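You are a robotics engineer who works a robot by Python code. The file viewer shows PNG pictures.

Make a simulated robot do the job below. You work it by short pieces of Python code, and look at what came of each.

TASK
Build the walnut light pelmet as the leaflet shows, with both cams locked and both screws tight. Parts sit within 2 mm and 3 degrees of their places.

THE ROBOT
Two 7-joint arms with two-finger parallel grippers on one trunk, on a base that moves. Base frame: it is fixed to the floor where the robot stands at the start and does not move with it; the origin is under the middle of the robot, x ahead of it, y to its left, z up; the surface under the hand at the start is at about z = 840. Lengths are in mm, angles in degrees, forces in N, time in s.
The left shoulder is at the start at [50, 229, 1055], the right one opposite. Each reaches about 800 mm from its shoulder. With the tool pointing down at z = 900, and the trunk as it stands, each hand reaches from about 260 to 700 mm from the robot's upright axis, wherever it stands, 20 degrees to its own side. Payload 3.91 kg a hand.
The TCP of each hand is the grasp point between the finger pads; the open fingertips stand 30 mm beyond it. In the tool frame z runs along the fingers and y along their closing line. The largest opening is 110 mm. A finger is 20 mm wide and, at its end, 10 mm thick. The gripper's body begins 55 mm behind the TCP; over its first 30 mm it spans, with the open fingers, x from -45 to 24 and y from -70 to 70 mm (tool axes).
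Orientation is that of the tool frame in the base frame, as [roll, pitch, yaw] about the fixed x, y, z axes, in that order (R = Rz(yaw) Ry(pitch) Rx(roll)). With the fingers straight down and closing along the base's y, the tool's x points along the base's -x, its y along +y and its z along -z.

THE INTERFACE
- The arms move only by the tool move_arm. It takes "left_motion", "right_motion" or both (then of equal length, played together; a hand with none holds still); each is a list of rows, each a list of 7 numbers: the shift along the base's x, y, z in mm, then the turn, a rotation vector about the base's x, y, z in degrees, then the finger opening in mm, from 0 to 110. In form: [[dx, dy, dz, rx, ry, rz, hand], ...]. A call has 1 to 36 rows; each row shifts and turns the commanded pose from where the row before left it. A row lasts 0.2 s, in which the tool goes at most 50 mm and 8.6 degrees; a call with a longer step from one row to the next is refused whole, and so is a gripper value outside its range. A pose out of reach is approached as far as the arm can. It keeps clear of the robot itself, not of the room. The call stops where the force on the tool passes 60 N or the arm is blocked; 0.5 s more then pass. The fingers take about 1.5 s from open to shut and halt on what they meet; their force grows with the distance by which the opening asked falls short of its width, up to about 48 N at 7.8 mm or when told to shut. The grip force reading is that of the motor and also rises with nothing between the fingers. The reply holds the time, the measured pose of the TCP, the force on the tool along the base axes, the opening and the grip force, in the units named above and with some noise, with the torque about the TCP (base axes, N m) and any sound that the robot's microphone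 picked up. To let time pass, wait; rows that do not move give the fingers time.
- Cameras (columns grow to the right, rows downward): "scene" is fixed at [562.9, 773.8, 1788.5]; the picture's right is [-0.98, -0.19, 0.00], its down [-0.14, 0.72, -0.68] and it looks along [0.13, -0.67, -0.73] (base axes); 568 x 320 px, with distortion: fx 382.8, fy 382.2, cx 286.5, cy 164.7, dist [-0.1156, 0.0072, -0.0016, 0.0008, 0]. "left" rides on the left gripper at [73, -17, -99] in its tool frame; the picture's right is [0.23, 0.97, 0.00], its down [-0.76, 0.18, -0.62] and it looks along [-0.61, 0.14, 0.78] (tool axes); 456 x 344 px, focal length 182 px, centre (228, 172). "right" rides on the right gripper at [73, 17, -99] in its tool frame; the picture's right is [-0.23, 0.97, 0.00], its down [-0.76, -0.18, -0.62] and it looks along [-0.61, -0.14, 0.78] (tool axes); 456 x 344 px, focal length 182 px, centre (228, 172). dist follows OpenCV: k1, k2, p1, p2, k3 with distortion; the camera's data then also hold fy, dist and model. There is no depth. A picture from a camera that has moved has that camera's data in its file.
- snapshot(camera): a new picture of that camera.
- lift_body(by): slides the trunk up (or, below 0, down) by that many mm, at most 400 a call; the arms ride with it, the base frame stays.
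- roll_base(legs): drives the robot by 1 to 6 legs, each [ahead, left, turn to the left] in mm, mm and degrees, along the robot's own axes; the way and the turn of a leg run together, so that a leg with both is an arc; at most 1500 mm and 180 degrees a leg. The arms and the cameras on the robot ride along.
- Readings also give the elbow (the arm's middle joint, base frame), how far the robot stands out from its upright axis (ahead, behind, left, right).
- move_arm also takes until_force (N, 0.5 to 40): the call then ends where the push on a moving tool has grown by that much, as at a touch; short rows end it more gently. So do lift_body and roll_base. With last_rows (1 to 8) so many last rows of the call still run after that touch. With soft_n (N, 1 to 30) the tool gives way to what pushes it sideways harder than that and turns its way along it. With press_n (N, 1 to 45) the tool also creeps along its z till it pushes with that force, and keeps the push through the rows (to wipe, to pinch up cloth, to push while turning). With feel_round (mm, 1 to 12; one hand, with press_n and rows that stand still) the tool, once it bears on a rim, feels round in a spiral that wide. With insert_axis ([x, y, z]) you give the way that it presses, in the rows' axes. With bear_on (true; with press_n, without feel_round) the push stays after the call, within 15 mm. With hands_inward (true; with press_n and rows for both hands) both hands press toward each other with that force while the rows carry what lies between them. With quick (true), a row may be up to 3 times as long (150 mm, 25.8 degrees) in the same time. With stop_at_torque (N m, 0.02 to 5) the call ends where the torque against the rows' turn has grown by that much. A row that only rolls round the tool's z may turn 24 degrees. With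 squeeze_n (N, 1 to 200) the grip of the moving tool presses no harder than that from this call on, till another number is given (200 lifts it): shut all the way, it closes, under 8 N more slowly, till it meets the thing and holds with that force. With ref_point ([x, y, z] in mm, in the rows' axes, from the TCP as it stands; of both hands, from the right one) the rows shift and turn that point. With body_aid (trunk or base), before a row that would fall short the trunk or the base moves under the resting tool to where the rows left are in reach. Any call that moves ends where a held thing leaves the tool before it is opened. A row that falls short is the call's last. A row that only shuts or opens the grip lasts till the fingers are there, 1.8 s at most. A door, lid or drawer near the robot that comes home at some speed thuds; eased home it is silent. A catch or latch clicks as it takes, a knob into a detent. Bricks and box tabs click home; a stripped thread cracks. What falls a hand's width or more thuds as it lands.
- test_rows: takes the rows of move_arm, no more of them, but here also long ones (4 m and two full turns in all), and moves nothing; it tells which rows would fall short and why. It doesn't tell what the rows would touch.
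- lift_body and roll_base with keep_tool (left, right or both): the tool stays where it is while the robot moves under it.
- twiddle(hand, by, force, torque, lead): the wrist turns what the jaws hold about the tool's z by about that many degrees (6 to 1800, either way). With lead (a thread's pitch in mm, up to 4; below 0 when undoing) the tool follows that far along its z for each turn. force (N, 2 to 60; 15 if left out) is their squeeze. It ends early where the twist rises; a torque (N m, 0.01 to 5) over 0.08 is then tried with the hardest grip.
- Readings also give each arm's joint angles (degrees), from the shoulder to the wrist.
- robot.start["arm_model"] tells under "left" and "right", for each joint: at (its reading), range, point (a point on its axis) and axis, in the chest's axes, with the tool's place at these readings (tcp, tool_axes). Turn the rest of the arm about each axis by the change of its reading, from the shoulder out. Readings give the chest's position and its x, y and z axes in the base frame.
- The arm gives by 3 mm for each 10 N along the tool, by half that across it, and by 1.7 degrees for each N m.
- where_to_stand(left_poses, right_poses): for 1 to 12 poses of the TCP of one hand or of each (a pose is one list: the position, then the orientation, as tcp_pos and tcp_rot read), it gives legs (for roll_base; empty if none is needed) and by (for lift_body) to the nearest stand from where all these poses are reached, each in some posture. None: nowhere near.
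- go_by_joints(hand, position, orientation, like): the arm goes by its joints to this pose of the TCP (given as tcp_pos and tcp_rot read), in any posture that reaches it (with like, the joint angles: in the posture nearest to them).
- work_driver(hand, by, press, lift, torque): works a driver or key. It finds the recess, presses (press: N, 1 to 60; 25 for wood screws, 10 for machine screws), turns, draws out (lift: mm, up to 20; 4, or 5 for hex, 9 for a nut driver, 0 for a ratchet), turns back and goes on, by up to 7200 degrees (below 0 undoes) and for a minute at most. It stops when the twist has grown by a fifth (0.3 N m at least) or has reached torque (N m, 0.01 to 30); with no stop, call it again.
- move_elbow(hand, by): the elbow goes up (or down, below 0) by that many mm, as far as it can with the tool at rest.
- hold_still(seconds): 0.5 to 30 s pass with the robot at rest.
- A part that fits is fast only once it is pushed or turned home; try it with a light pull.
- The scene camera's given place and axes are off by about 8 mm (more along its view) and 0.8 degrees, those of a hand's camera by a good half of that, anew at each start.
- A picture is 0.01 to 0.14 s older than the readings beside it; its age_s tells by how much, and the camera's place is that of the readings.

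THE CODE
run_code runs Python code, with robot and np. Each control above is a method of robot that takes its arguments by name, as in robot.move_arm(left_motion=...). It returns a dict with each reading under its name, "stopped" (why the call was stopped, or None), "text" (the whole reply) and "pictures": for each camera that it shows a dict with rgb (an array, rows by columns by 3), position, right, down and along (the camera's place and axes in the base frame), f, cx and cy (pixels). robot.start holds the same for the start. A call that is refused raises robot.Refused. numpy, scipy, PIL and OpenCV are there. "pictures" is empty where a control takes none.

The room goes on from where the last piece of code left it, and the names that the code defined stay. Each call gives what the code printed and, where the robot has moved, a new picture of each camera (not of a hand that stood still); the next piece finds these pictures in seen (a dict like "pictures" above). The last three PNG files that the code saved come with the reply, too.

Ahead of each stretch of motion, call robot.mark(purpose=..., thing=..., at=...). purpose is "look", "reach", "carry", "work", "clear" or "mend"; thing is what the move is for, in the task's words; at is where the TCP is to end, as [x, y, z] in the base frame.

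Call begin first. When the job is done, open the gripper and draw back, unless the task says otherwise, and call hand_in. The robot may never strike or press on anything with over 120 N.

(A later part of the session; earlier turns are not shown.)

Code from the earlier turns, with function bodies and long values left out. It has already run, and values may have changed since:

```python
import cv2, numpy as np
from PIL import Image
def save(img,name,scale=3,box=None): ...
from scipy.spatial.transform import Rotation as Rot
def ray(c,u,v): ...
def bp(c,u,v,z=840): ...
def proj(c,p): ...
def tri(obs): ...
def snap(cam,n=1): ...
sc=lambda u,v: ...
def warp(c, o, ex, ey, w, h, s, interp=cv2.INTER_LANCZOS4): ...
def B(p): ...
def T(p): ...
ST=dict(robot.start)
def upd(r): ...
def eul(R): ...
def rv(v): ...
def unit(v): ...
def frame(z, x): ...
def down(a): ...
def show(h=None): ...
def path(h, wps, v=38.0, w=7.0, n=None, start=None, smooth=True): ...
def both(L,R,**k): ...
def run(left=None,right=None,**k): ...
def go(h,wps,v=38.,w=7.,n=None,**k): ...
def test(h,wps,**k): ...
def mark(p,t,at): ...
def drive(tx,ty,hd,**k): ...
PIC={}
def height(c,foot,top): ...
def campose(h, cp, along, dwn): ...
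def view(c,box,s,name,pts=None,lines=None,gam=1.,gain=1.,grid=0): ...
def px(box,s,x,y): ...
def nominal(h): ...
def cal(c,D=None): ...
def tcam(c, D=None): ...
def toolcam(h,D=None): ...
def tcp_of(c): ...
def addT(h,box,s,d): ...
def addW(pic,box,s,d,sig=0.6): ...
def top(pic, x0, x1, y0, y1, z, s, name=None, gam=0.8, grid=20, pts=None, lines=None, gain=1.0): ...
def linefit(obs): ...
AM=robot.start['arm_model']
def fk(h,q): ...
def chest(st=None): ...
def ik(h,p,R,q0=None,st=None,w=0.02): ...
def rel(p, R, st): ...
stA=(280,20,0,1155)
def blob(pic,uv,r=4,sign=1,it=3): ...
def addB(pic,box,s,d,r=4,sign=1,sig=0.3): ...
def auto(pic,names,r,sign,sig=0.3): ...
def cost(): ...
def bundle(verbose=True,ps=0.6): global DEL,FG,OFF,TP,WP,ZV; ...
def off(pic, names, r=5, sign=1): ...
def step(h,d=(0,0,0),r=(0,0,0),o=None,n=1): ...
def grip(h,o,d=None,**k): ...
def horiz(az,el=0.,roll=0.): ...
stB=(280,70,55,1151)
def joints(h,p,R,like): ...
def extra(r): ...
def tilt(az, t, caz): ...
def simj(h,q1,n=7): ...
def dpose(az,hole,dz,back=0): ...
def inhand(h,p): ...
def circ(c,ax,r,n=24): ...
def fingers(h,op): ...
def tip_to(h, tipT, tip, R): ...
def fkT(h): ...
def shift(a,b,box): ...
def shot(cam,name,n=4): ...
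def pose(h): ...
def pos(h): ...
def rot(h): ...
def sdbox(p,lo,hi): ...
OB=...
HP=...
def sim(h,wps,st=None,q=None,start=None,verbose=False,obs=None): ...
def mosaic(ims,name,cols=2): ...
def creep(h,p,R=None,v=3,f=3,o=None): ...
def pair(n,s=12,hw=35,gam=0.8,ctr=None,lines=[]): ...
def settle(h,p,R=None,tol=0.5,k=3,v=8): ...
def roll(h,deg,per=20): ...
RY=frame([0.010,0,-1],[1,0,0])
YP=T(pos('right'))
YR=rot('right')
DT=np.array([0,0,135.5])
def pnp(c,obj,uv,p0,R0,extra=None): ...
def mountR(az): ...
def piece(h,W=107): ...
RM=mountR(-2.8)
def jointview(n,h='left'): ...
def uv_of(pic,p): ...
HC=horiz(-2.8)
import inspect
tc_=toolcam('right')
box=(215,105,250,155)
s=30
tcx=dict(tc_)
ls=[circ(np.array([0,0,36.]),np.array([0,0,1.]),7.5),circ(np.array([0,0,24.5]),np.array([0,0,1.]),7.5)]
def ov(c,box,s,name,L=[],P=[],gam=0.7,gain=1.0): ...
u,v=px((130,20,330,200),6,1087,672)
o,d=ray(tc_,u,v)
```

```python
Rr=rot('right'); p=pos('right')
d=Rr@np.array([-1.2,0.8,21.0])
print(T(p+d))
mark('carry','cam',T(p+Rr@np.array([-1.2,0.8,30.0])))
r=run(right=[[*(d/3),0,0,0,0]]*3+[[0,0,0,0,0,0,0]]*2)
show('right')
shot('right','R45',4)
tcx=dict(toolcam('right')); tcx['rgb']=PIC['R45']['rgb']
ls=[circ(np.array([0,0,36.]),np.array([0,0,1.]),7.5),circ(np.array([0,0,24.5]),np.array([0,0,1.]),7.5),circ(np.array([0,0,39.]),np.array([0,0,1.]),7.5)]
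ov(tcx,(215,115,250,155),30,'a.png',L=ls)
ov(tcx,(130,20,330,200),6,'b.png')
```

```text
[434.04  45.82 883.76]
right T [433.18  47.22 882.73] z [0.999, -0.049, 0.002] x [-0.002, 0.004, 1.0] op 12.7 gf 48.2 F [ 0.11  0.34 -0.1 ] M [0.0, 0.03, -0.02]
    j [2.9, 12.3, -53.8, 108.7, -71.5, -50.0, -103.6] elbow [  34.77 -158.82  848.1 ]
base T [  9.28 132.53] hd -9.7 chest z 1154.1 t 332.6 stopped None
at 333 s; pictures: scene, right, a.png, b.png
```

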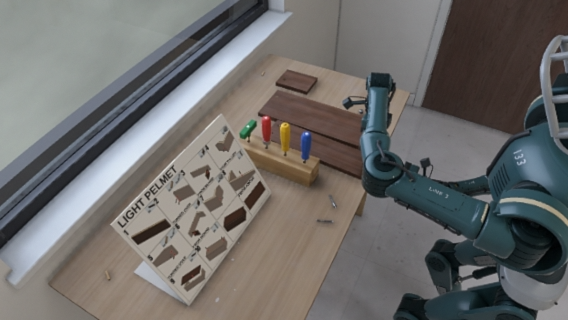

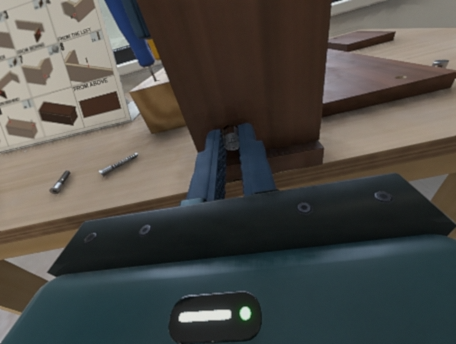

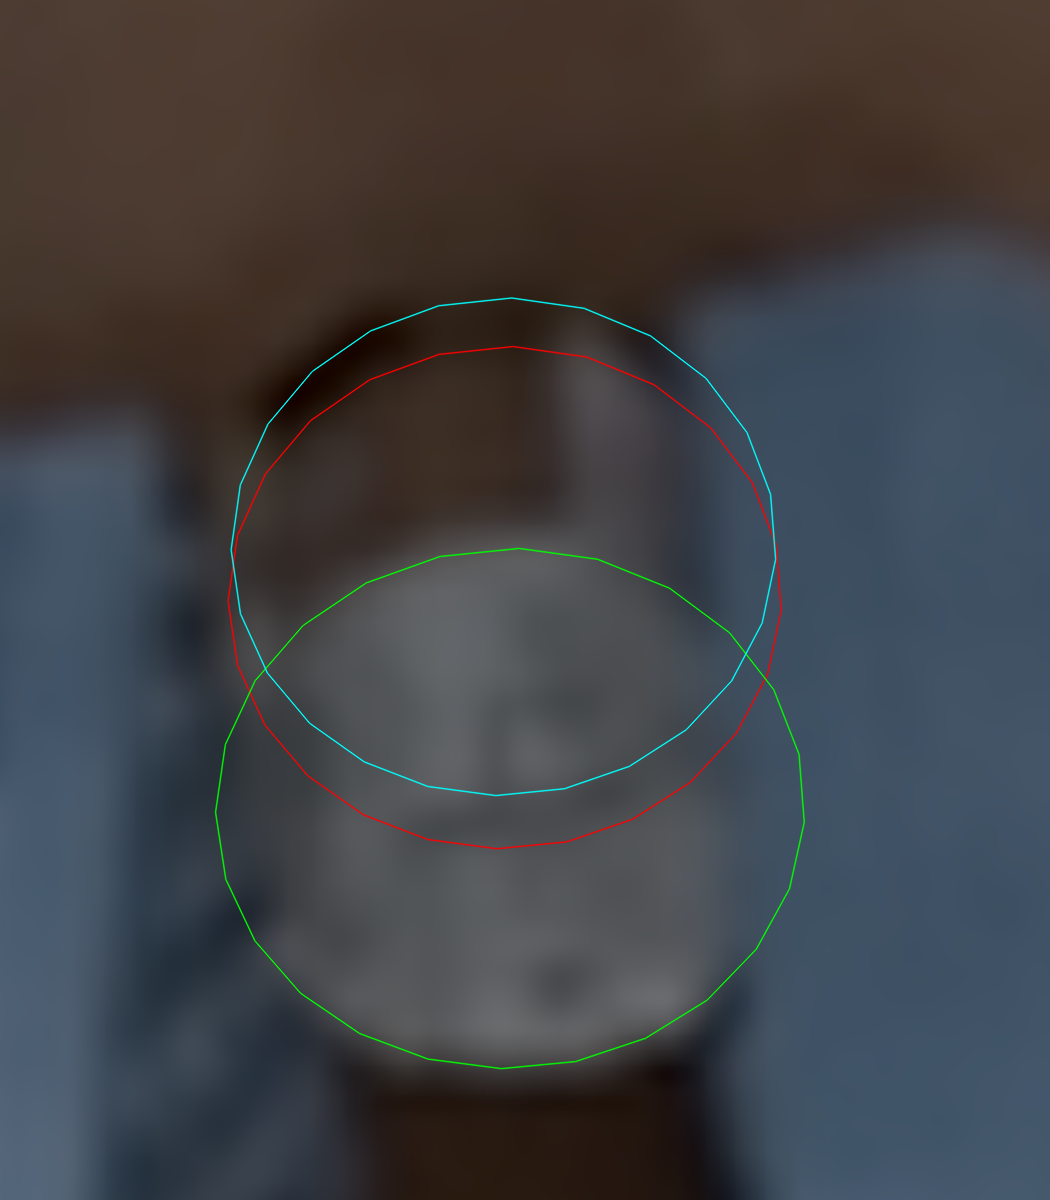

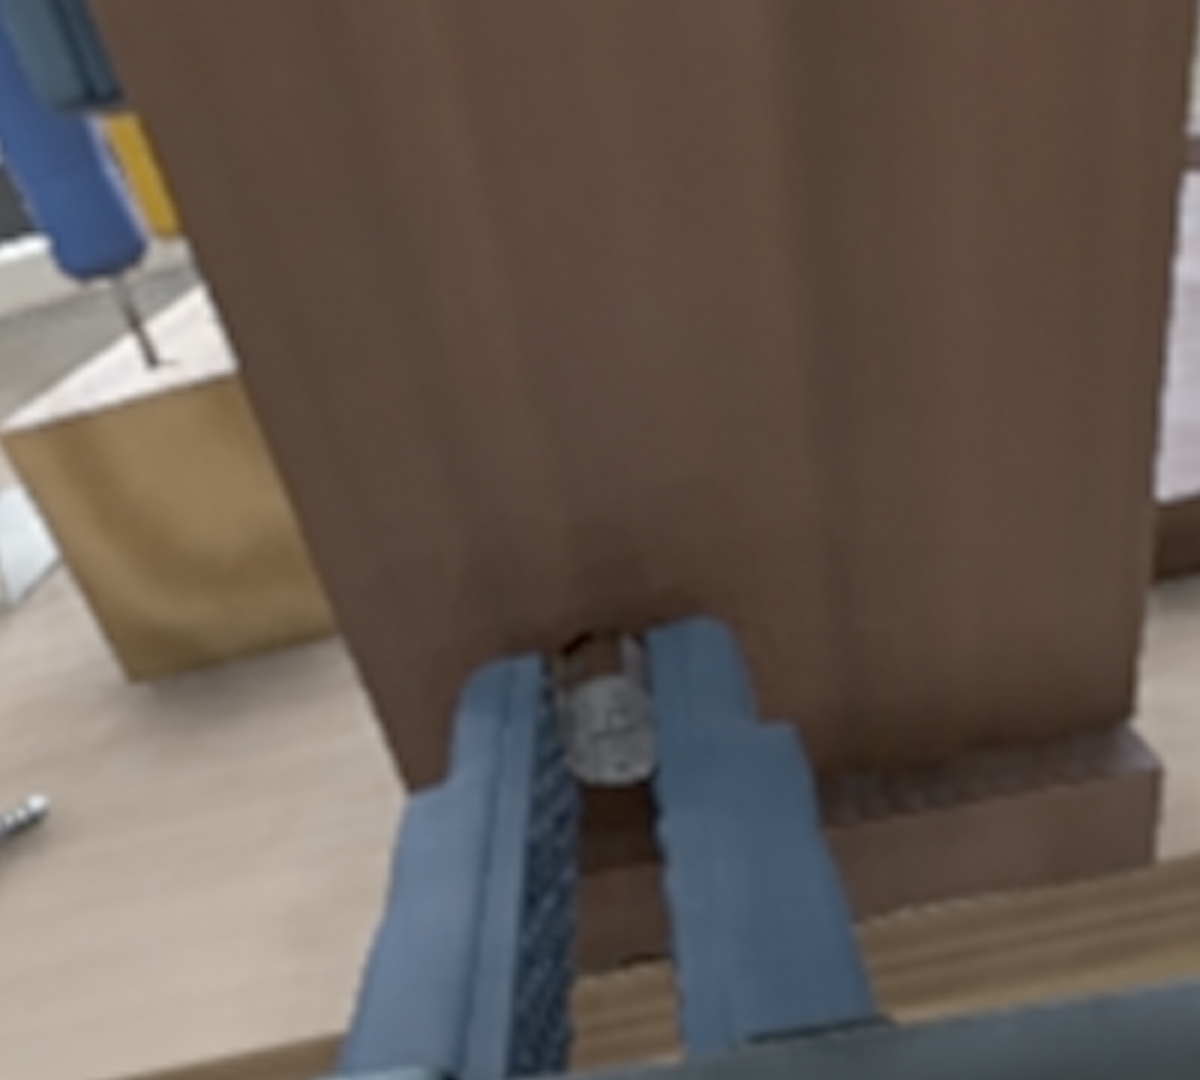

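```python
Rr=rot('right'); p=pos('right')
d=Rr@np.array([0,0,1.0])
mark('work','cam',T(p+d*10))
r=run(right=[[*(d*1.5),0,0,0,0]]*8,until_force=6)
show('right')
shot('right','R46',4)
tcx=dict(toolcam('right')); tcx['rgb']=PIC['R46']['rgb']
ov(tcx,(215,115,250,155),30,'a.png',L=ls[:2])
print(r['text'][-600:])
```

```text
right T [443.98  46.05 883.61] z [0.999, -0.051, -0.001] x [0.001, 0.002, 1.0] op 12.7 gf 48.3 F [-4.91  0.75 -0.7 ] M [0.05, 0.04, 0.01]
    j [4.4, 11.6, -53.2, 107.1, -70.2, -49.3, -103.9] elbow [  40.28 -154.5   850.8 ]
base T [  9.28 132.53] hd -9.7 chest z 1154.1 t 334.5 stopped None
82.6]
right_tcp_rot: [115.2, -89.8, 45.7]
right_ft_force: [-4.5, 2.1, -0.7]
right_wrist_torque: [0.06, 0.02, 0.01]
right_opening: 12.7
right_finger_force: 48.3
right_joint angles: [4.4, 11.6, -53.2, 107.1, -70.2, -49.3, -103.9]
right_elbow: [-4.7, -159.6, 850.8]
right joints allow a turn about the tool's z of: [30.0, -130.0]
trunk travel left (down, up): [-374.0, 129.0]
robot x, y, heading: [46.1, 124.6, -26.0]
stands out: [600.0, 295.0, 303.0, 338.0]
chest position: [41.6, 124.9, 1154.1]
chest axes: [[0.8988, -0.4383, 0.0011], [0.4383, 0.8988, -0.0002], [-0.0009, 0.0007, 1.0]]
stops so far: 3
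at 335 s; pictures: scene, right, a.png
```

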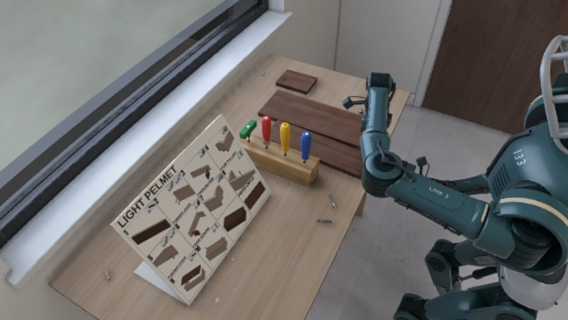

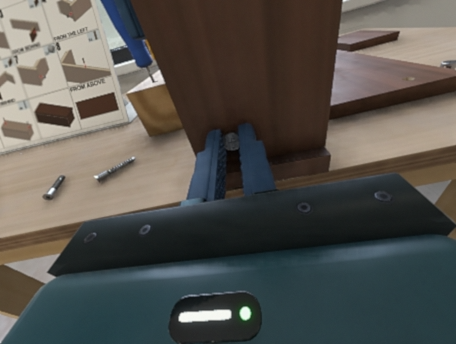

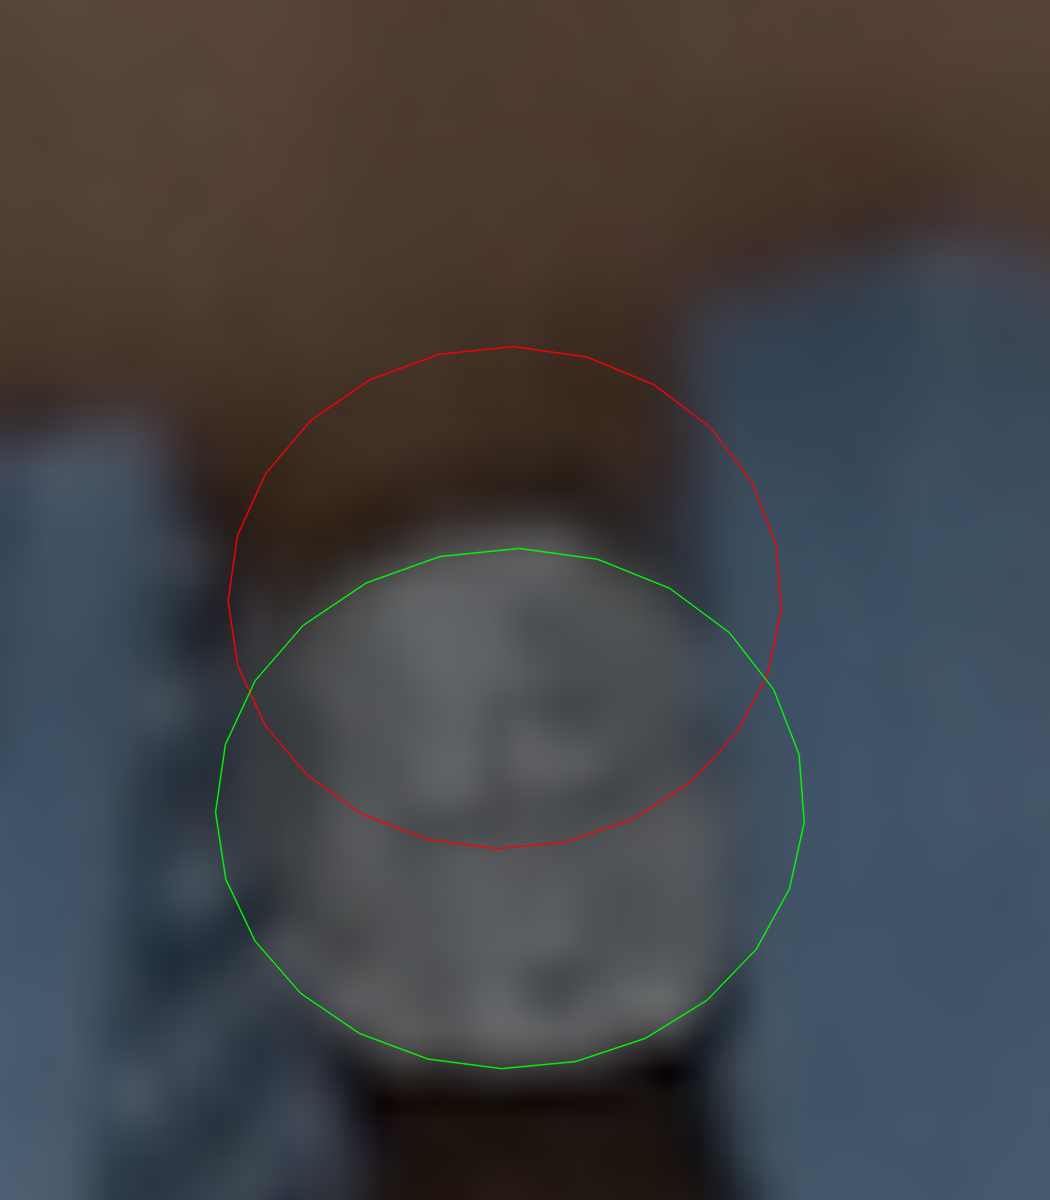

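```python
Rr=rot('right'); p=pos('right'); d=Rr@np.array([0,0,1.0])
mark('clear','cam',T(p-d*11))
r=run(right=[[*(-d*1.0),0,0,0,20],[0,0,0,0,0,0,20],[*(-d*5),0,0,0,20],[*(-d*5),0,0,0,20],[0,0,0,0,0,0,20]])
show('right')
shot('right','R47',3)
tcx=dict(toolcam('right')); tcx['rgb']=PIC['R47']['rgb']
ov(tcx,(205,100,265,160),18,'a.png')
```

```text
right T [434.3   45.14 883.36] z [0.999, -0.05, -0.0] x [0.0, 0.004, 1.0] op 20.5 gf 0.0 F [-0.26 -0.18 -1.1 ] M [-0.03, 0.0, -0.01]
    j [3.1, 12.4, -53.6, 108.6, -71.0, -49.8, -103.8] elbow [  33.33 -157.79  848.9 ]
base T [  9.28 132.53] hd -9.7 chest z 1154.1 t 336.1 stopped None
at 336 s; pictures: scene, right, a.png
```

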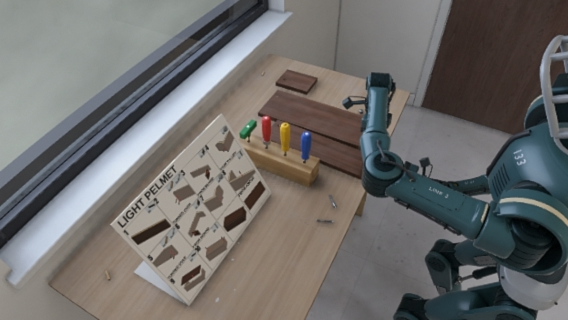

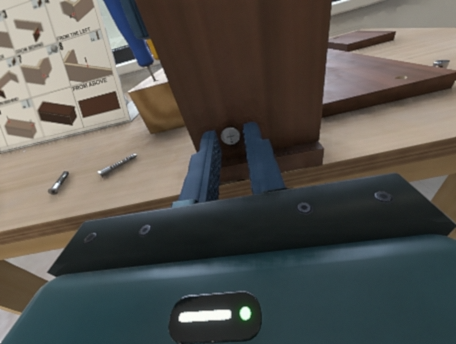

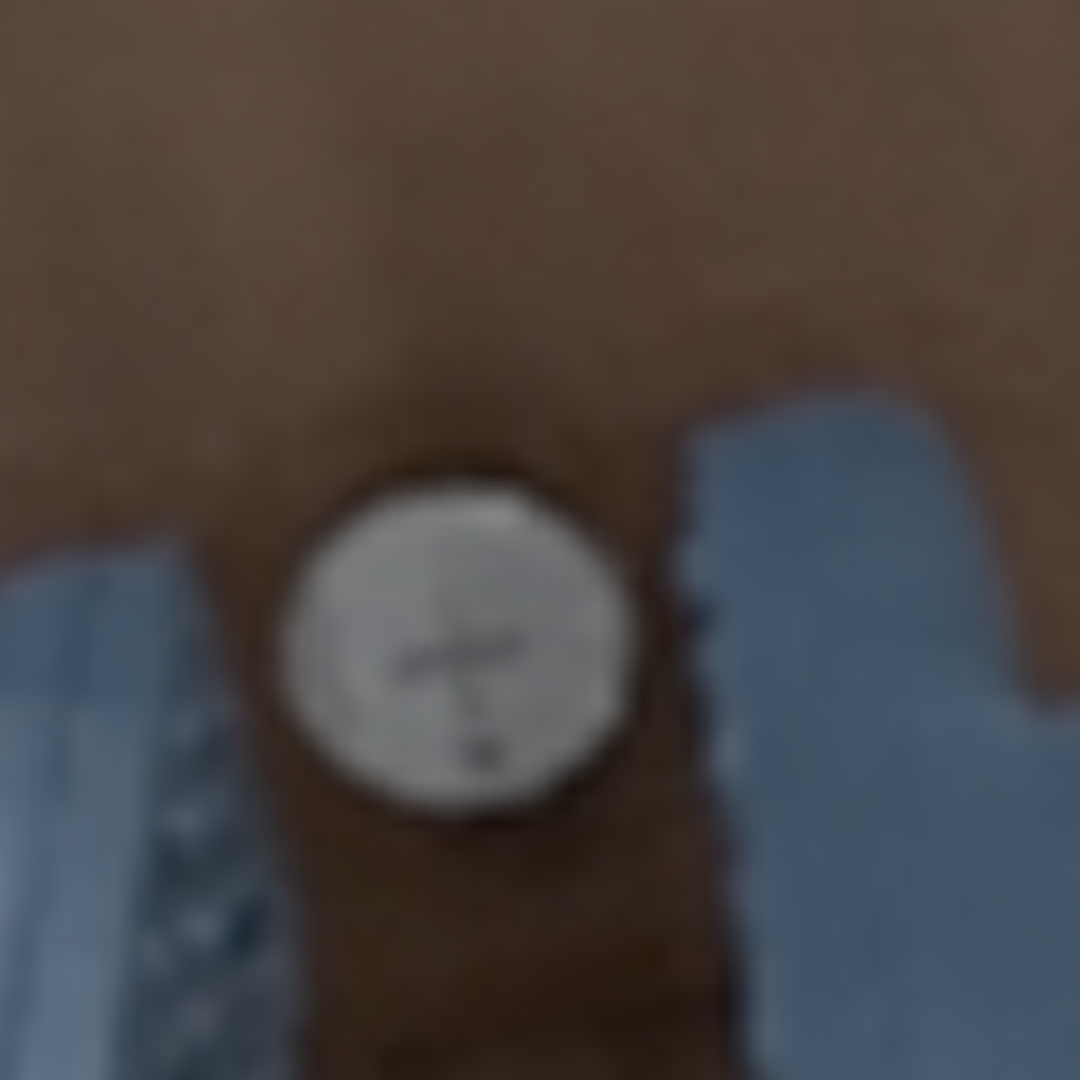

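```python
Rr=rot('right'); p=pos('right'); d=Rr@np.array([0,0,1.0])
mark('work','cam',T(p+d*10))
r=run(right=[[*(Rr@np.array([0,-0.8,0])),0,0,0,0],[0,0,0,0,0,0,0]])
r=run(right=[[*(d*1.5),0,0,0,0]]*10,until_force=8)
show('right')
print(r['text'][:300])
```

```text
STOP stopped in row 9 (right hand): the force on the tool changed by as much as was asked; the commanded pose now lies on the row's line, as far along as the tool got
right T [443.44  47.16 883.82] z [0.999, -0.05, 0.003] x [-0.002, 0.004, 1.0] op 0.0 gf 33.7 F [-2.85  0.83  0.5 ] M [0.01, -0.03, 0.0]
    j [4.3, 11.6, -53.2, 107.3, -70.4, -49.3, -103.9] elbow [  45.72 -156.35  847.7 ]
base T [  9.37 132.56] hd -9.7 chest z 1154.1 t 339.5 stopped stopped in row 9 (right hand): the force on the tool changed by as much as was asked; the commanded pose now lies on the row's line, as far along as the tool got
t: 339.5
left_tcp_pos: [475.4, -113.3, 986.5]
left_tcp_rot: [179.7, 4.1, -19.1]
left_ft_force: [0.8, 0.7, 11.1]
left_still pressing with: 12
left_wrist_torque: [-0.02, 0.06, -0.2]
left_opening: 106.6
left_finger_force: 48.2
left_joint angles: [88.5, 5.5, -83.4, 69.9, -89.6, 96.6, 71.5]
left_elbow: [
at 339 s; pictures: scene, right
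```

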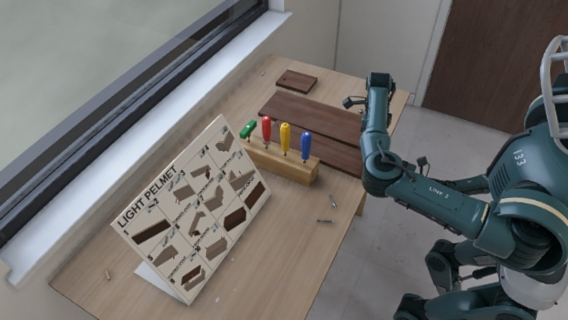

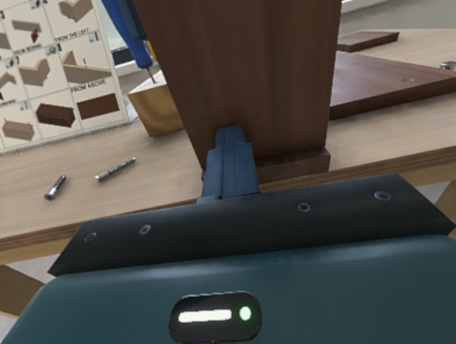

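```python
for h in ['left','right']:
    print(h,[ (j['range']) for j in AM[h]['joints']] if 'joints' in AM[h] else AM[h])
print(stA, stB)
print(OB if not hasattr(OB,'shape') else OB.shape)
print(HP if not hasattr(HP,'shape') else HP.shape)
print(RY, YP, YR, DT)
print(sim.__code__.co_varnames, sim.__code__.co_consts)
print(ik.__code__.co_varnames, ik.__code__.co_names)
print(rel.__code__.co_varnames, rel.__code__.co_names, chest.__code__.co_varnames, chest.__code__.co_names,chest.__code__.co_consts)
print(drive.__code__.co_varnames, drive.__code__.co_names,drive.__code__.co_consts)
```

```text
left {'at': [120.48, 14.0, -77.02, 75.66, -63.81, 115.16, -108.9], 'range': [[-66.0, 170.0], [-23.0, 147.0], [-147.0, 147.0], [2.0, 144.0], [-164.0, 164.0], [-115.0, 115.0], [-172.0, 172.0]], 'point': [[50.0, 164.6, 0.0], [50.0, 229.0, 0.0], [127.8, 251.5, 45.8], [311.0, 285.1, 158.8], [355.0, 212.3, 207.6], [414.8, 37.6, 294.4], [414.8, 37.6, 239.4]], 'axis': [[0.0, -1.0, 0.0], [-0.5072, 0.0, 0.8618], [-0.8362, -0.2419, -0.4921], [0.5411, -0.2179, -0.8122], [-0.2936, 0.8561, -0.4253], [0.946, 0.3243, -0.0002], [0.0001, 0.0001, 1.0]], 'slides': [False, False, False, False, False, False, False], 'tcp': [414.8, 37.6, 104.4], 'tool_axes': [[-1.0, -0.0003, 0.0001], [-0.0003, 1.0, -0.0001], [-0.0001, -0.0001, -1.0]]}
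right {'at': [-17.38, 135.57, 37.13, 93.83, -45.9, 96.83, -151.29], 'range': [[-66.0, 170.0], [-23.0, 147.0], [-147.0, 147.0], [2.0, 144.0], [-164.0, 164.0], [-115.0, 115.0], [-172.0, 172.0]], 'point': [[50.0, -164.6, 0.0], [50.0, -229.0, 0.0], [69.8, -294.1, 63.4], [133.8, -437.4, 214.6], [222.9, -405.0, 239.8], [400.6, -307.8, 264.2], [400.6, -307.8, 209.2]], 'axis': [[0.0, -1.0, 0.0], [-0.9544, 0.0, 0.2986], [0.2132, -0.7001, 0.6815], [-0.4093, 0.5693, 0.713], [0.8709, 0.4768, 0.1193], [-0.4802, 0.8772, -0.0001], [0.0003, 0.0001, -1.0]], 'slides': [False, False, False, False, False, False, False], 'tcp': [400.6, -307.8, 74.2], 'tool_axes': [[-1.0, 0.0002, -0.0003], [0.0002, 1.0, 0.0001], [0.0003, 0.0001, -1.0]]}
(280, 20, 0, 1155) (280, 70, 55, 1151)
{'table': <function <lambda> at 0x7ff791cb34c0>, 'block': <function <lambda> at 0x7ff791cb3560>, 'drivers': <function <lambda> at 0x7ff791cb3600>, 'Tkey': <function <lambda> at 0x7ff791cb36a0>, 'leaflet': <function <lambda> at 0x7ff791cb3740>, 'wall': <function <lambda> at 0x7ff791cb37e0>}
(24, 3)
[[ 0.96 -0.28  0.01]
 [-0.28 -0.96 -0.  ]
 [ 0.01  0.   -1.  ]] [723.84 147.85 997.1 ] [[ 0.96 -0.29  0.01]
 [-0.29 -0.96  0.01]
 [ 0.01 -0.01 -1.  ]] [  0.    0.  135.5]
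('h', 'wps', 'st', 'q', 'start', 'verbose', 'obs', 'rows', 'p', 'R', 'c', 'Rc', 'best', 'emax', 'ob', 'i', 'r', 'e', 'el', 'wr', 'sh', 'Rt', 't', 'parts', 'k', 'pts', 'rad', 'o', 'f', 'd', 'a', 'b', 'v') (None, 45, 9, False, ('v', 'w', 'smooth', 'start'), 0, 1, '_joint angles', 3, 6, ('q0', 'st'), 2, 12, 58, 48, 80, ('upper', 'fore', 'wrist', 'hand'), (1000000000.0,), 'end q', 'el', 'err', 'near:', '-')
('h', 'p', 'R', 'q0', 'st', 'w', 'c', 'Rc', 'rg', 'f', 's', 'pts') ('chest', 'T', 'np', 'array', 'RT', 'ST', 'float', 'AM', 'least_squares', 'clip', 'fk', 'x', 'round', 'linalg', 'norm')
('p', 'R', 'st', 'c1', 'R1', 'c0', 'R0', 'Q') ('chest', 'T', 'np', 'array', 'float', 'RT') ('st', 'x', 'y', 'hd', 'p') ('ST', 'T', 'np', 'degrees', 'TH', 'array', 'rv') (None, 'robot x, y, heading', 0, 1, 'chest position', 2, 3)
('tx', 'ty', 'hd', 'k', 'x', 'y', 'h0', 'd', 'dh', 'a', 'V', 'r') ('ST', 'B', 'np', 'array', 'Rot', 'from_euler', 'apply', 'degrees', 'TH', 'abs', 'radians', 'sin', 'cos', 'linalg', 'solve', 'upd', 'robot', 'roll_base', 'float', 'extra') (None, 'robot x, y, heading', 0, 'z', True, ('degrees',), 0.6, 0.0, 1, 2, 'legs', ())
at 339 s; pictures: none, as the robot has not moved
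```

```python
qR=np.array(ST['right_joint angles']); qL=np.array(ST['left_joint angles'])
cur=None
print('R vertical options from the present stand')
for caz in [-60,-30,0,30]:
    wps=[((390,44,890),HC,0),((390,-60,960),tilt(0,50,0) if False else horiz(caz/2,45),30),((430,-130,1090),down(caz),45)]
    print(caz,end=' '); 
    try: sim('right',wps)
    except Exception as e: print('err',e)
print(horiz(0,45), down(0))
```

```text
R vertical options from the present stand
-60 right end q [  39.57  -23.      1.92  114.71  -41.75 -115.   -153.34] el [234.9  -16.05 946.65] err 124.0 near: {}
-30 right end q [  38.34  -23.      0.17  115.22  -38.08 -115.   -172.  ] el [230.44 -14.72 942.66] err 126.9 near: {}
0 right end q [  87.66   39.13  -63.53   98.17   91.82 -115.   -130.66] el [ 237.78 -323.19 1152.73] err 0 near: {}
30 right end q [  87.66   39.13  -63.52   98.17   91.82 -115.   -160.67] el [ 237.78 -323.19 1152.73] err 0 near: {}
[[ 0.68 -0.28  0.68]
 [-0.2  -0.96 -0.2 ]
 [ 0.71  0.   -0.71]] [[ 0.96 -0.28  0.  ]
 [-0.28 -0.96  0.  ]
 [ 0.    0.   -1.  ]]
at 339 s; pictures: none, as the robot has not moved
```

```python
def simq(h,wps,st,q,start):
    return sim(h,wps,st=st,q=q,start=start)
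pL0=T(pos('left')); RL0=rot('left')
r_=sim('left',[((489,24,1050),RM,110),((560,150,1100),down(-30),50)])
print(type(r_), r_)
for st in [(110,10,0,1155),(120,-20,5,1155),(100,0,10,1155)]:
    for caz in [0,180,-60,60]:
        q,e,el,wr=ik('left',np.array([724,148,1080.]),down(caz),q0=np.array([88,15,-80,60,-90,96,60.]),st=st)[:4]
        print(st,caz,np.round(q),np.round(e,1),np.round(el))
```

```text
left end q [ 98.59  20.62 -78.03  70.19 -87.33 106.77  30.53] el [ 401.42  390.03 1202.52] err 0 near: {}
<class 'numpy.ndarray'> [ 98.59  20.62 -78.03  70.19 -87.33 106.77  30.53]
(110, 10, 0, 1155) 0 [ 98.  12. -81.  43. -92. 103.  31.] 0.0 [ 464.  283. 1203.]
(110, 10, 0, 1155) 180 [ 100.   -7.  -13.    2. -164.  107.  172.] 53.5 [ 459.  197. 1228.]
(110, 10, 0, 1155) -60 [ 98.  12. -82.  43. -92. 103. -29.] 0.0 [ 464.  283. 1203.]
(110, 10, 0, 1155) 60 [ 98.  12. -81.  43. -92. 103.  91.] 0.0 [ 464.  283. 1202.]
(120, -20, 5, 1155) 0 [ 99.   8. -82.  38. -92. 103.  26.] 0.0 [ 453.  260. 1205.]
(120, -20, 5, 1155) 180 [ 100.   -9.  -13.    2. -164.  105.  172.] 44.6 [ 450.  183. 1228.]
(120, -20, 5, 1155) -60 [ 99.   8. -82.  39. -92. 103. -34.] 0.0 [ 453.  260. 1205.]
(120, -20, 5, 1155) 60 [ 99.   8. -81.  38. -92. 103.  86.] 0.0 [ 453.  260. 1204.]
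(100, 0, 10, 1155) 0 [101. -14. -83.   8. -93.  98.  12.] 13.4 [ 412.  192. 1212.]
(100, 0, 10, 1155) 180 [ 102.  -15. -147.    2.  -27.   96.  172.] 49.0 [ 414.  195. 1200.]
(100, 0, 10, 1155) -60 [101. -14. -84.   8. -93.  98. -48.] 13.4 [ 412.  192. 1212.]
(100, 0, 10, 1155) 60 [101. -14. -83.   8. -93.  98.  72.] 13.4 [ 412.  192. 1212.]
at 339 s; pictures: none, as the robot has not moved
```

```python
tgtL=(325,53.3,883.5)
for st in [(-60,-20,10,1154),(-80,-40,20,1154),(-60,-20,10,1000),(-60,-60,20,980),(-30,-120,30,1000)]:
    print('stance',st)
    s0=(420,230,1075)
    q0=ik('left',np.array(s0,float),down(-30),q0=np.array([88,15,-80,70,-90,96,30.]),st=st)[0]
    for nm,wps in [('direct',[((350,150,960),horiz(-15,45),0),(tgtL,horiz(-2.8),0)]),
                   ('flip',[((330,120,990),horiz(-50,55),0),((290,20,900),horiz(-50,0),0),(tgtL,horiz(-2.8),0)])]:
        print('  ',nm,end=' '); sim('left',wps,st=st,q=q0,start=(B(np.array(s0,float)),down(-30),0))
    q,e,el,wr=ik('right',np.array([489,24.2,986.6]),RM,q0=np.array([88,15,-80,70,-90,96,-60.]),st=st)[:4]
    print('   hold',np.round(q),np.round(e,1),np.round(el))
```

```text
stance (-60, -20, 10, 1154)
   direct left end q [  93.05  -17.66 -147.    116.07 -164.    114.53  154.73] el [ 255.7   162.17 1152.83] err 30.1 near: {}
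   flip left end q [ -31.31  -19.24  -23.96  115.03 -164.      1.14  -43.92] el [-164.51   82.58  896.77] err 0 near: {}
   hold [ 88.  12. -81.  63. -92.  98.  64.] 0.0 [ 339. -227. 1144.]
stance (-80, -40, 20, 1154)
   direct left end q [  98.67  -23.   -147.    110.76 -164.    101.4   154.26] el [ 197.    164.97 1179.8 ] err 37.3 near: {}
   flip left end q [ -22.29  -17.52  -27.31  108.65 -164.      6.36  -40.85] el [-165.38   63.98  876.33] err 0 near: {}
   hold [ 87.  23. -80.  68. -92.  98.  68.] 0.0 [ 356. -237. 1142.]
stance (-60, -20, 10, 1000)
   direct left end q [ 118.66   -8.92 -136.73  135.83 -164.    110.63  151.28] el [ 229.83  201.09 1133.09] err 0.1 near: {}
   flip left end q [ -29.06  -23.    -28.78  135.08 -164.     22.    -47.14] el [-147.58   65.09  745.38] err 34.4 near: {}
   hold [105.   7. -80.  51. -82. 110.  60.] 0.0 [ 326. -201. 1082.]
stance (-60, -60, 20, 980)
   direct left end q [ 138.45  -23.   -142.62  135.2  -160.97   94.01  171.02] el [ 139.97  115.72 1179.45] err 1.6 near: {}
   flip left end q [ -19.47  -23.    -28.56  134.45 -164.     35.13  -41.84] el [-119.57   23.75  708.66] err 30.6 near: {}
   hold [107.  16. -81.  57. -79. 111.  68.] 0.0 [ 359. -220. 1072.]
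stance (-30, -120, 30, 1000)
   direct left end q [ -18.53  -23.    -27.83  135.48 -164.     44.11  -40.37] el [-99.38 -45.42 727.31] err 15.2 near: {}
   flip left end q [ -18.53  -23.    -27.83  135.48 -164.     44.11  -40.37] el [-99.39 -45.42 727.31] err 6.0 near: {}
   hold [107.  25. -85.  70. -75. 107.  82.] 0.0 [ 423. -252. 1087.]
at 339 s; pictures: none, as the robot has not moved
```

```python
S0=(9.3,132.5,-9.7,1154); S1=(125,119,10,1154)
q1=sim('right',[((395,40,888),HC,0),((400,-70,960),horiz(0,45),30),((470,-150,1075),down(-19.7),50)])
def ride(p,R,sa,sb):
    a=np.radians(sb[2]-sa[2]); Q=Rot.from_euler('z',a).as_matrix()
    d=np.array(p,float)-np.array([sa[0],sa[1],sa[3]])
    return Q@d+np.array([sb[0],sb[1],sb[3]]), Q@R
p1,R1=ride((470,-150,1075),down(-19.7),S0,S1); print(p1)
q2=sim('right',[((715,140,1075),down(0),50),((724,148,981),down(0),50),((724,148,1070),down(0),0),((700,40,1070),down(0),0)],st=S1,q=q1,start=(B(p1),R1,50),verbose=False)
for C in [(-80,150,-20,1154),(-60,130,-10,1154),(-90,130,-10,1154),(-70,170,-25,1154)]:
    p2,R2=ride((700,40,1070),down(0),S1,C); print(C,p2)
    q3=sim('right',[((330,-100,980),horiz(-5,45),0),((300,20,890),HC,0),((325,53,883.5),HC,0)],st=C,q=q2,start=(B(p2),R2,0))
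    q,e,el,wr=ik('left',np.array([489,24.2,986.6]),RM,q0=qL,st=C)[:4]
    print('   hold',np.round(q),np.round(e,1),np.round(el))
```

```text
right end q [  84.83   36.01  -61.73   88.21   84.56 -115.   -120.05] el [ 248.94 -311.18 1140.02] err 0 near: {}
[ 653.96    8.33 1075.  ]
right end q [  87.73   27.05  -65.16   72.32   80.32 -111.94 -127.05] el [ 515.81 -171.38 1151.13] err 0 near: {'wrist-drivers': (25, 4), 'hand-drivers': (15, 4)}
(-80, 150, -20, 1154) [ 378.46 -205.92 1070.  ]
right end q [ 42.13  17.93 -98.52 107.39 -51.89 -78.67 -84.18] el [  50.17 -222.62  928.77] err 0 near: {}
   hold [ 89.  11. -84.  54. -90.  97.  60.] 0.0 [ 348.  281. 1153.]
(-60, 130, -10, 1154) [ 453.3 -140.9 1070. ]
right end q [  42.89   21.78 -103.59  113.52  -52.58  -93.52  -83.25] el [ 127.04 -233.99  934.6 ] err 0 near: {}
   hold [ 90.  -1. -84.  48. -91.  97.  56.] 0.0 [ 330.  268. 1155.]
(-90, 130, -10, 1154) [ 423.3 -140.9 1070. ]
right end q [  44.23   21.13 -100.64  109.71  -50.03  -89.27  -82.25] el [ 104.15 -231.64  939.15] err 0 near: {}
   hold [ 91.  -8. -85.  31. -91.  96.  46.] 0.0 [ 288.  233. 1160.]
(-70, 170, -25, 1154) [ 355.7  -224.52 1070.  ]
right end q [ 38.85  18.69 -95.2  107.76 -54.17 -71.17 -86.01] el [  13.83 -210.56  919.2 ] err 0 near: {}
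   hold [ 89.  17. -83.  61. -90.  97.  66.] 0.0 [ 377.  295. 1150.]
at 339 s; pictures: none, as the robot has not moved
```

```python
mark('clear','left end piece',(440,150,1065))
pl=T(pos('left'))
r=run(left=[[0,0,0,0,0,0,110]],right=[[*B(np.array([-12,0.6,0.])),0,0,0,0]])
show('left')
pl=T(pos('left')); pr_=T(pos('right'))
L=path('left',[(pl+[0,0,30],RM,110),(pl+[0,0,62],RM,110),((465,90,1065),RM,110),((440,150,1065),RM,110)],v=25)
R=path('right',[((395,40,888),HC,0),((400,-70,960),horiz(0,45),30),((470,-150,1075),down(-19.7),50)])
print(len(L),len(R))
print(robot.test_rows(right_motion=R)['text'][:400])
mark('reach','cross screwdriver',(470,-150,1075))
r=both(L,R)
show()
shot('right','R48',2)
```

```text
left T [490.08  23.72 980.28] z [-0.076, 0.005, -0.997] x [0.996, -0.048, -0.076] op 110.1 gf 0.0 F [-0.19 -0.06 -0.3 ] M [-0.02, 0.01, 0.03]
    j [88.0, 5.4, -83.9, 69.7, -89.8, 96.4, 71.4] elbow [ 397.87  303.99 1141.6 ]
base T [  9.28 132.53] hd -9.7 chest z 1154.1 t 340.4 stopped None
10 17
every row is in reach
Traceback (most recent call last):
  File "code112", line 11, in <module>
    r=both(L,R)
  File "code6", line 50, in both
    a=path('left',L,**k);b=path('right',R,**k);n=max(len(a),len(b))
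  File "code6", line 33, in path
    for p,R,o in wps:
        ^^^^^
ValueError: too many values to unpack (expected 3)
at 340 s; pictures: scene, right, left
```

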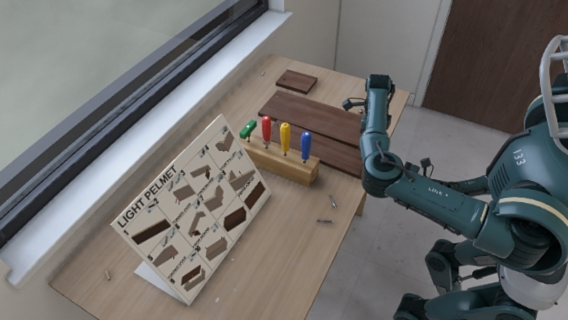

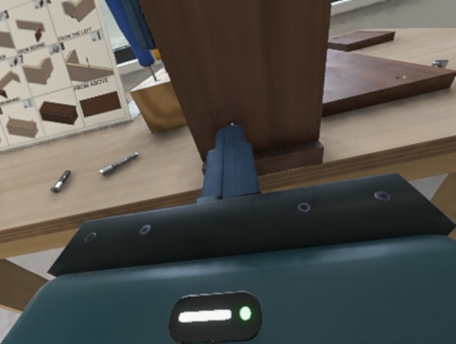

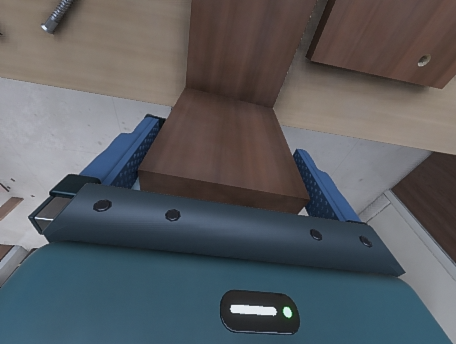

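```python
def pad(L,R):
    L=[list(map(float,x)) for x in L]; R=[list(map(float,x)) for x in R]
    n=max(len(L),len(R))
    L+= [[0,0,0,0,0,0,L[-1][6]]]*(n-len(L)); R+=[[0,0,0,0,0,0,R[-1][6]]]*(n-len(R))
    return L,R
pl=T(pos('left'))
L=path('left',[(pl+[0,0,30],RM,110),(pl+[0,0,66],RM,110),((465,90,1065),RM,110),((440,150,1065),RM,110)],v=22)
R=path('right',[((395,40,888),HC,0),((400,-70,960),horiz(0,45),30),((470,-150,1075),down(-19.7),50)])
print(np.round(np.cumsum(np.array(L)[:,:3],0)[:6]))
L,R=pad(L,R)
mark('reach','cross screwdriver',(470,-150,1075))
r=run(left=L,right=R)
show()
shot('right','R48',2)
```

```text
[[-0.  0.  9.]
 [-0.  0. 26.]
 [-0.  0. 48.]
 [-0.  3. 67.]
 [-2. 24. 72.]
 [-4. 45. 78.]]
left T [ 438.94  149.68 1065.01] z [-0.073, 0.004, -0.997] x [0.996, -0.046, -0.073] op 110.1 gf 0.0 F [ 0.37 -0.2  -0.5 ] M [-0.03, -0.02, -0.04]
    j [99.5, 30.1, -83.7, 100.1, -75.6, 100.2, 79.0] elbow [ 385.6   435.74 1201.5 ]
right T [ 471.1  -150.15 1075.38] z [-0.001, -0.003, -1.0] x [0.939, -0.343, 0.0] op 50.2 gf 0.1 F [ 0.36  0.21 -0.4 ] M [-0.01, -0.0, -0.01]
    j [84.7, 34.8, -61.1, 86.9, 83.6, -115.6, -120.2] elbow [ 249.58 -309.07 1139.7 ]
base T [  9.28 132.53] hd -9.7 chest z 1154.0 t 345.0 stopped None
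at 345 s; pictures: scene, right, left
```

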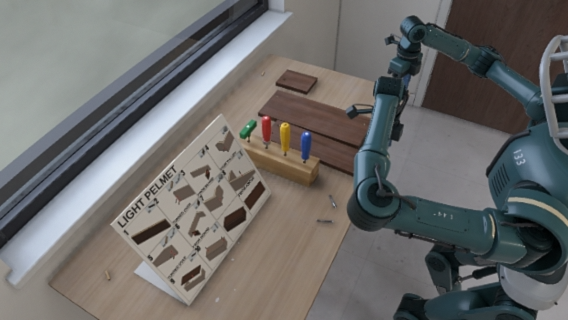

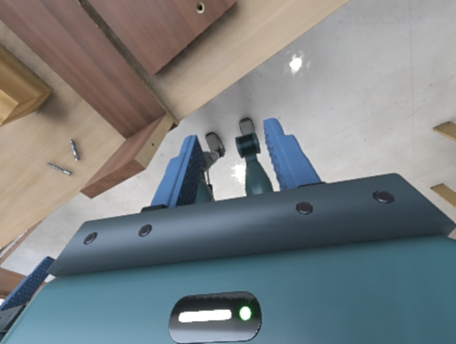

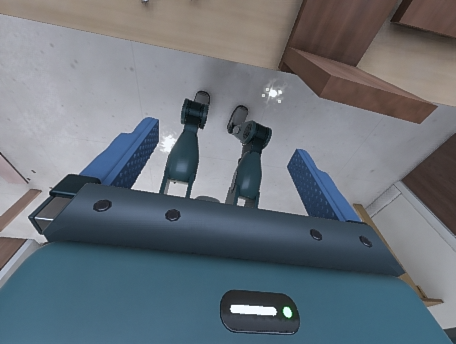

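```python
mark('reach','cross screwdriver',(724,148,1078))
drive(125,119,10)
show()
go('right',[((724,146,1078),down(0),50)])
show('right')
shot('right','R49',3); shot('left','L49',3)
c=tcam('R49')
yl=[np.array([[724,148,1035],[725.8,147.9,907.5]])]+[circ(np.array([724,148,1035.]),np.array([0,0,1.]),12),circ(np.array([724.5,148,990.]),np.array([0,0,1.]),14)]
ov(c,(130,20,330,200),5,'a.png',L=yl)
c=tcam('L49'); ov(c,(0,0,456,344),3,'b.png',L=yl)
```

```text
left T [ 522.23  280.15 1064.63] z [-0.071, -0.023, -0.997] x [0.954, 0.29, -0.074] op 110.1 gf 0.0 F [-0.96  0.45  0.3 ] M [0.03, 0.02, -0.01]
    j [99.5, 30.1, -83.7, 100.1, -75.6, 100.2, 79.0] elbow [ 375.7   534.43 1201.7 ]
right T [ 651.16    8.54 1077.23] z [-0.0, -0.002, -1.0] x [1.0, -0.006, -0.0] op 50.2 gf 0.0 F [ 0.44  0.65 -0.2 ] M [0.0, -0.01, 0.0]
    j [84.7, 34.9, -61.1, 87.0, 83.6, -115.7, -120.2] elbow [ 493.06 -214.64 1137.3 ]
base T [120.62 117.68] hd 10.0 chest z 1153.3 t 346.7 stopped None
right T [ 725.21  147.44 1076.29] z [0.002, -0.001, -1.0] x [1.0, 0.0, 0.002] op 50.2 gf 0.0 F [ 1.22  0.46 -0.4 ] M [0.01, 0.0, -0.02]
    j [97.9, 4.9, -79.5, 42.2, 86.9, -103.4, -132.5] elbow [ 513.66  -52.44 1198.3 ]
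base T [121.03 117.7 ] hd 10.0 chest z 1152.8 t 348.3 stopped None
at 348 s; pictures: scene, right, left, a.png, b.png
```

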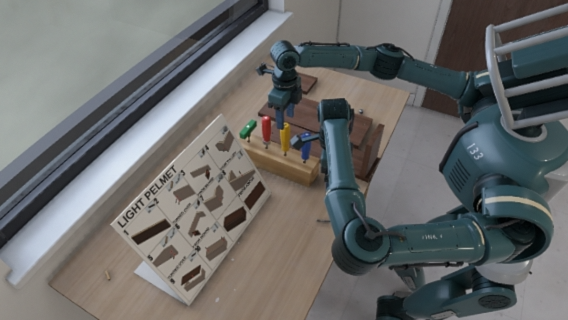

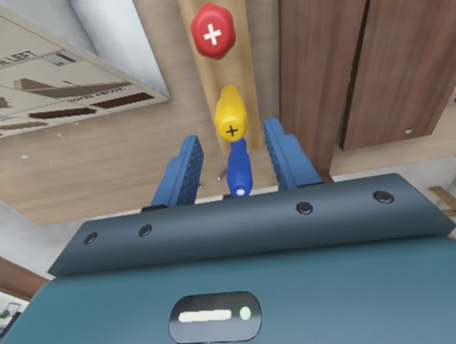

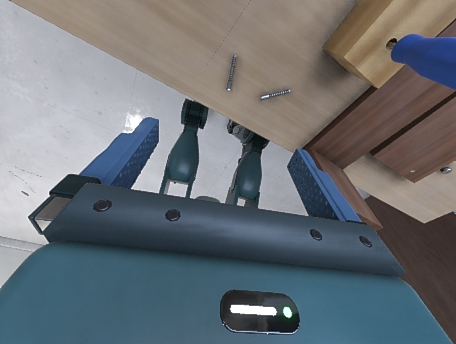

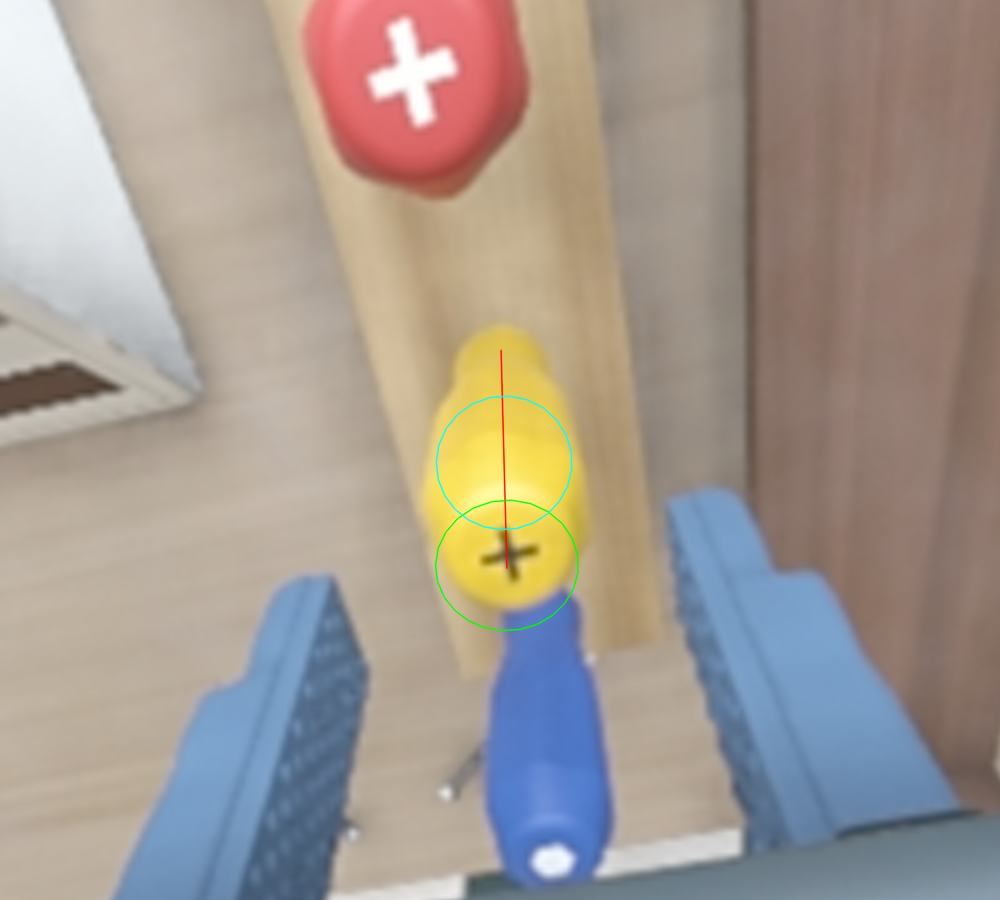

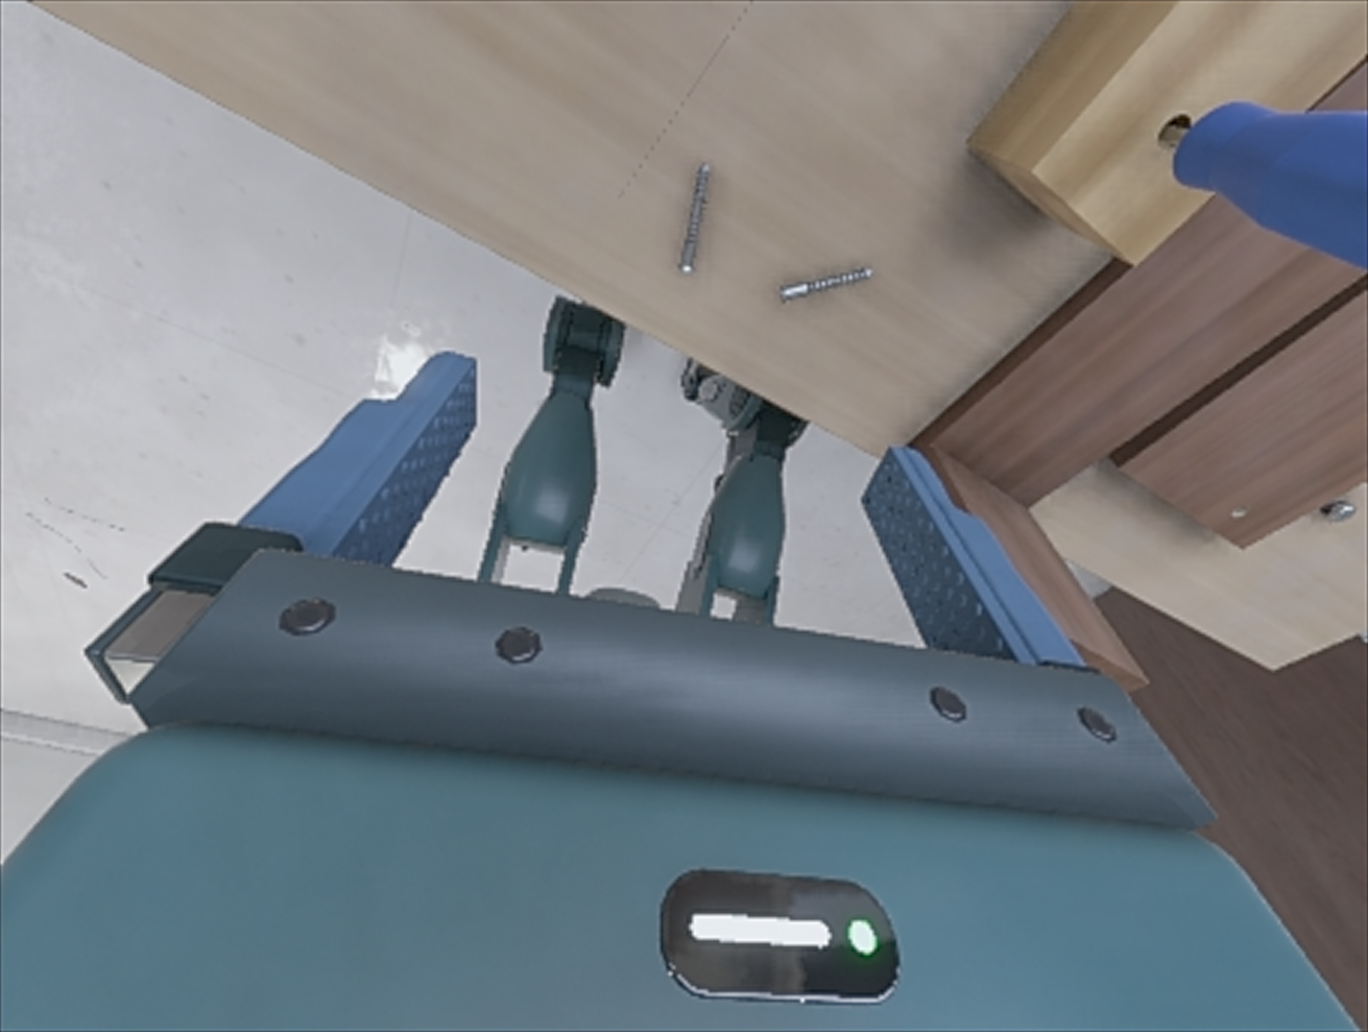

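```python
c=tcam('R49'); u,v=px((130,20,330,200),5,510,556); pY=bp(c,u,v,1035); print(pY)
mark('reach','cross screwdriver',(725.8,147.7,983))
go('right',[((725.8,147.7,1040),down(0),44),((725.8,147.7,1000),down(0),44)],v=28)
r=go('right',[((725.8,147.7,983),down(0),44)],v=5,until_force=6)
show('right')
grip('right',0,squeeze_n=200)
show('right')
shot('right','R50',2)
```

```text
[ 726.03  146.94 1035.  ]
right T [726.89 147.72 982.42] z [-0.002, 0.006, -1.0] x [1.0, -0.008, -0.002] op 43.9 gf 0.0 F [ 0.68 -0.53  0.7 ] M [-0.01, -0.01, 0.02]
    j [89.4, 8.0, -83.0, 48.2, 85.2, -94.6, -129.7] elbow [ 516.99  -68.45 1148.5 ]
base T [121.03 117.7 ] hd 10.0 chest z 1151.6 t 351.0 stopped None
right T [726.92 147.69 982.39] z [-0.001, 0.005, -1.0] x [1.0, -0.008, -0.001] op 26.5 gf 48.1 F [ 0.1   0.03 -0.2 ] M [-0.04, -0.02, 0.04]
    j [89.4, 8.0, -83.0, 48.2, 85.2, -94.6, -129.7] elbow [ 516.99  -68.45 1148.5 ]
base T [121.03 117.7 ] hd 10.0 chest z 1151.6 t 351.8 stopped None
at 352 s; pictures: scene, right
```

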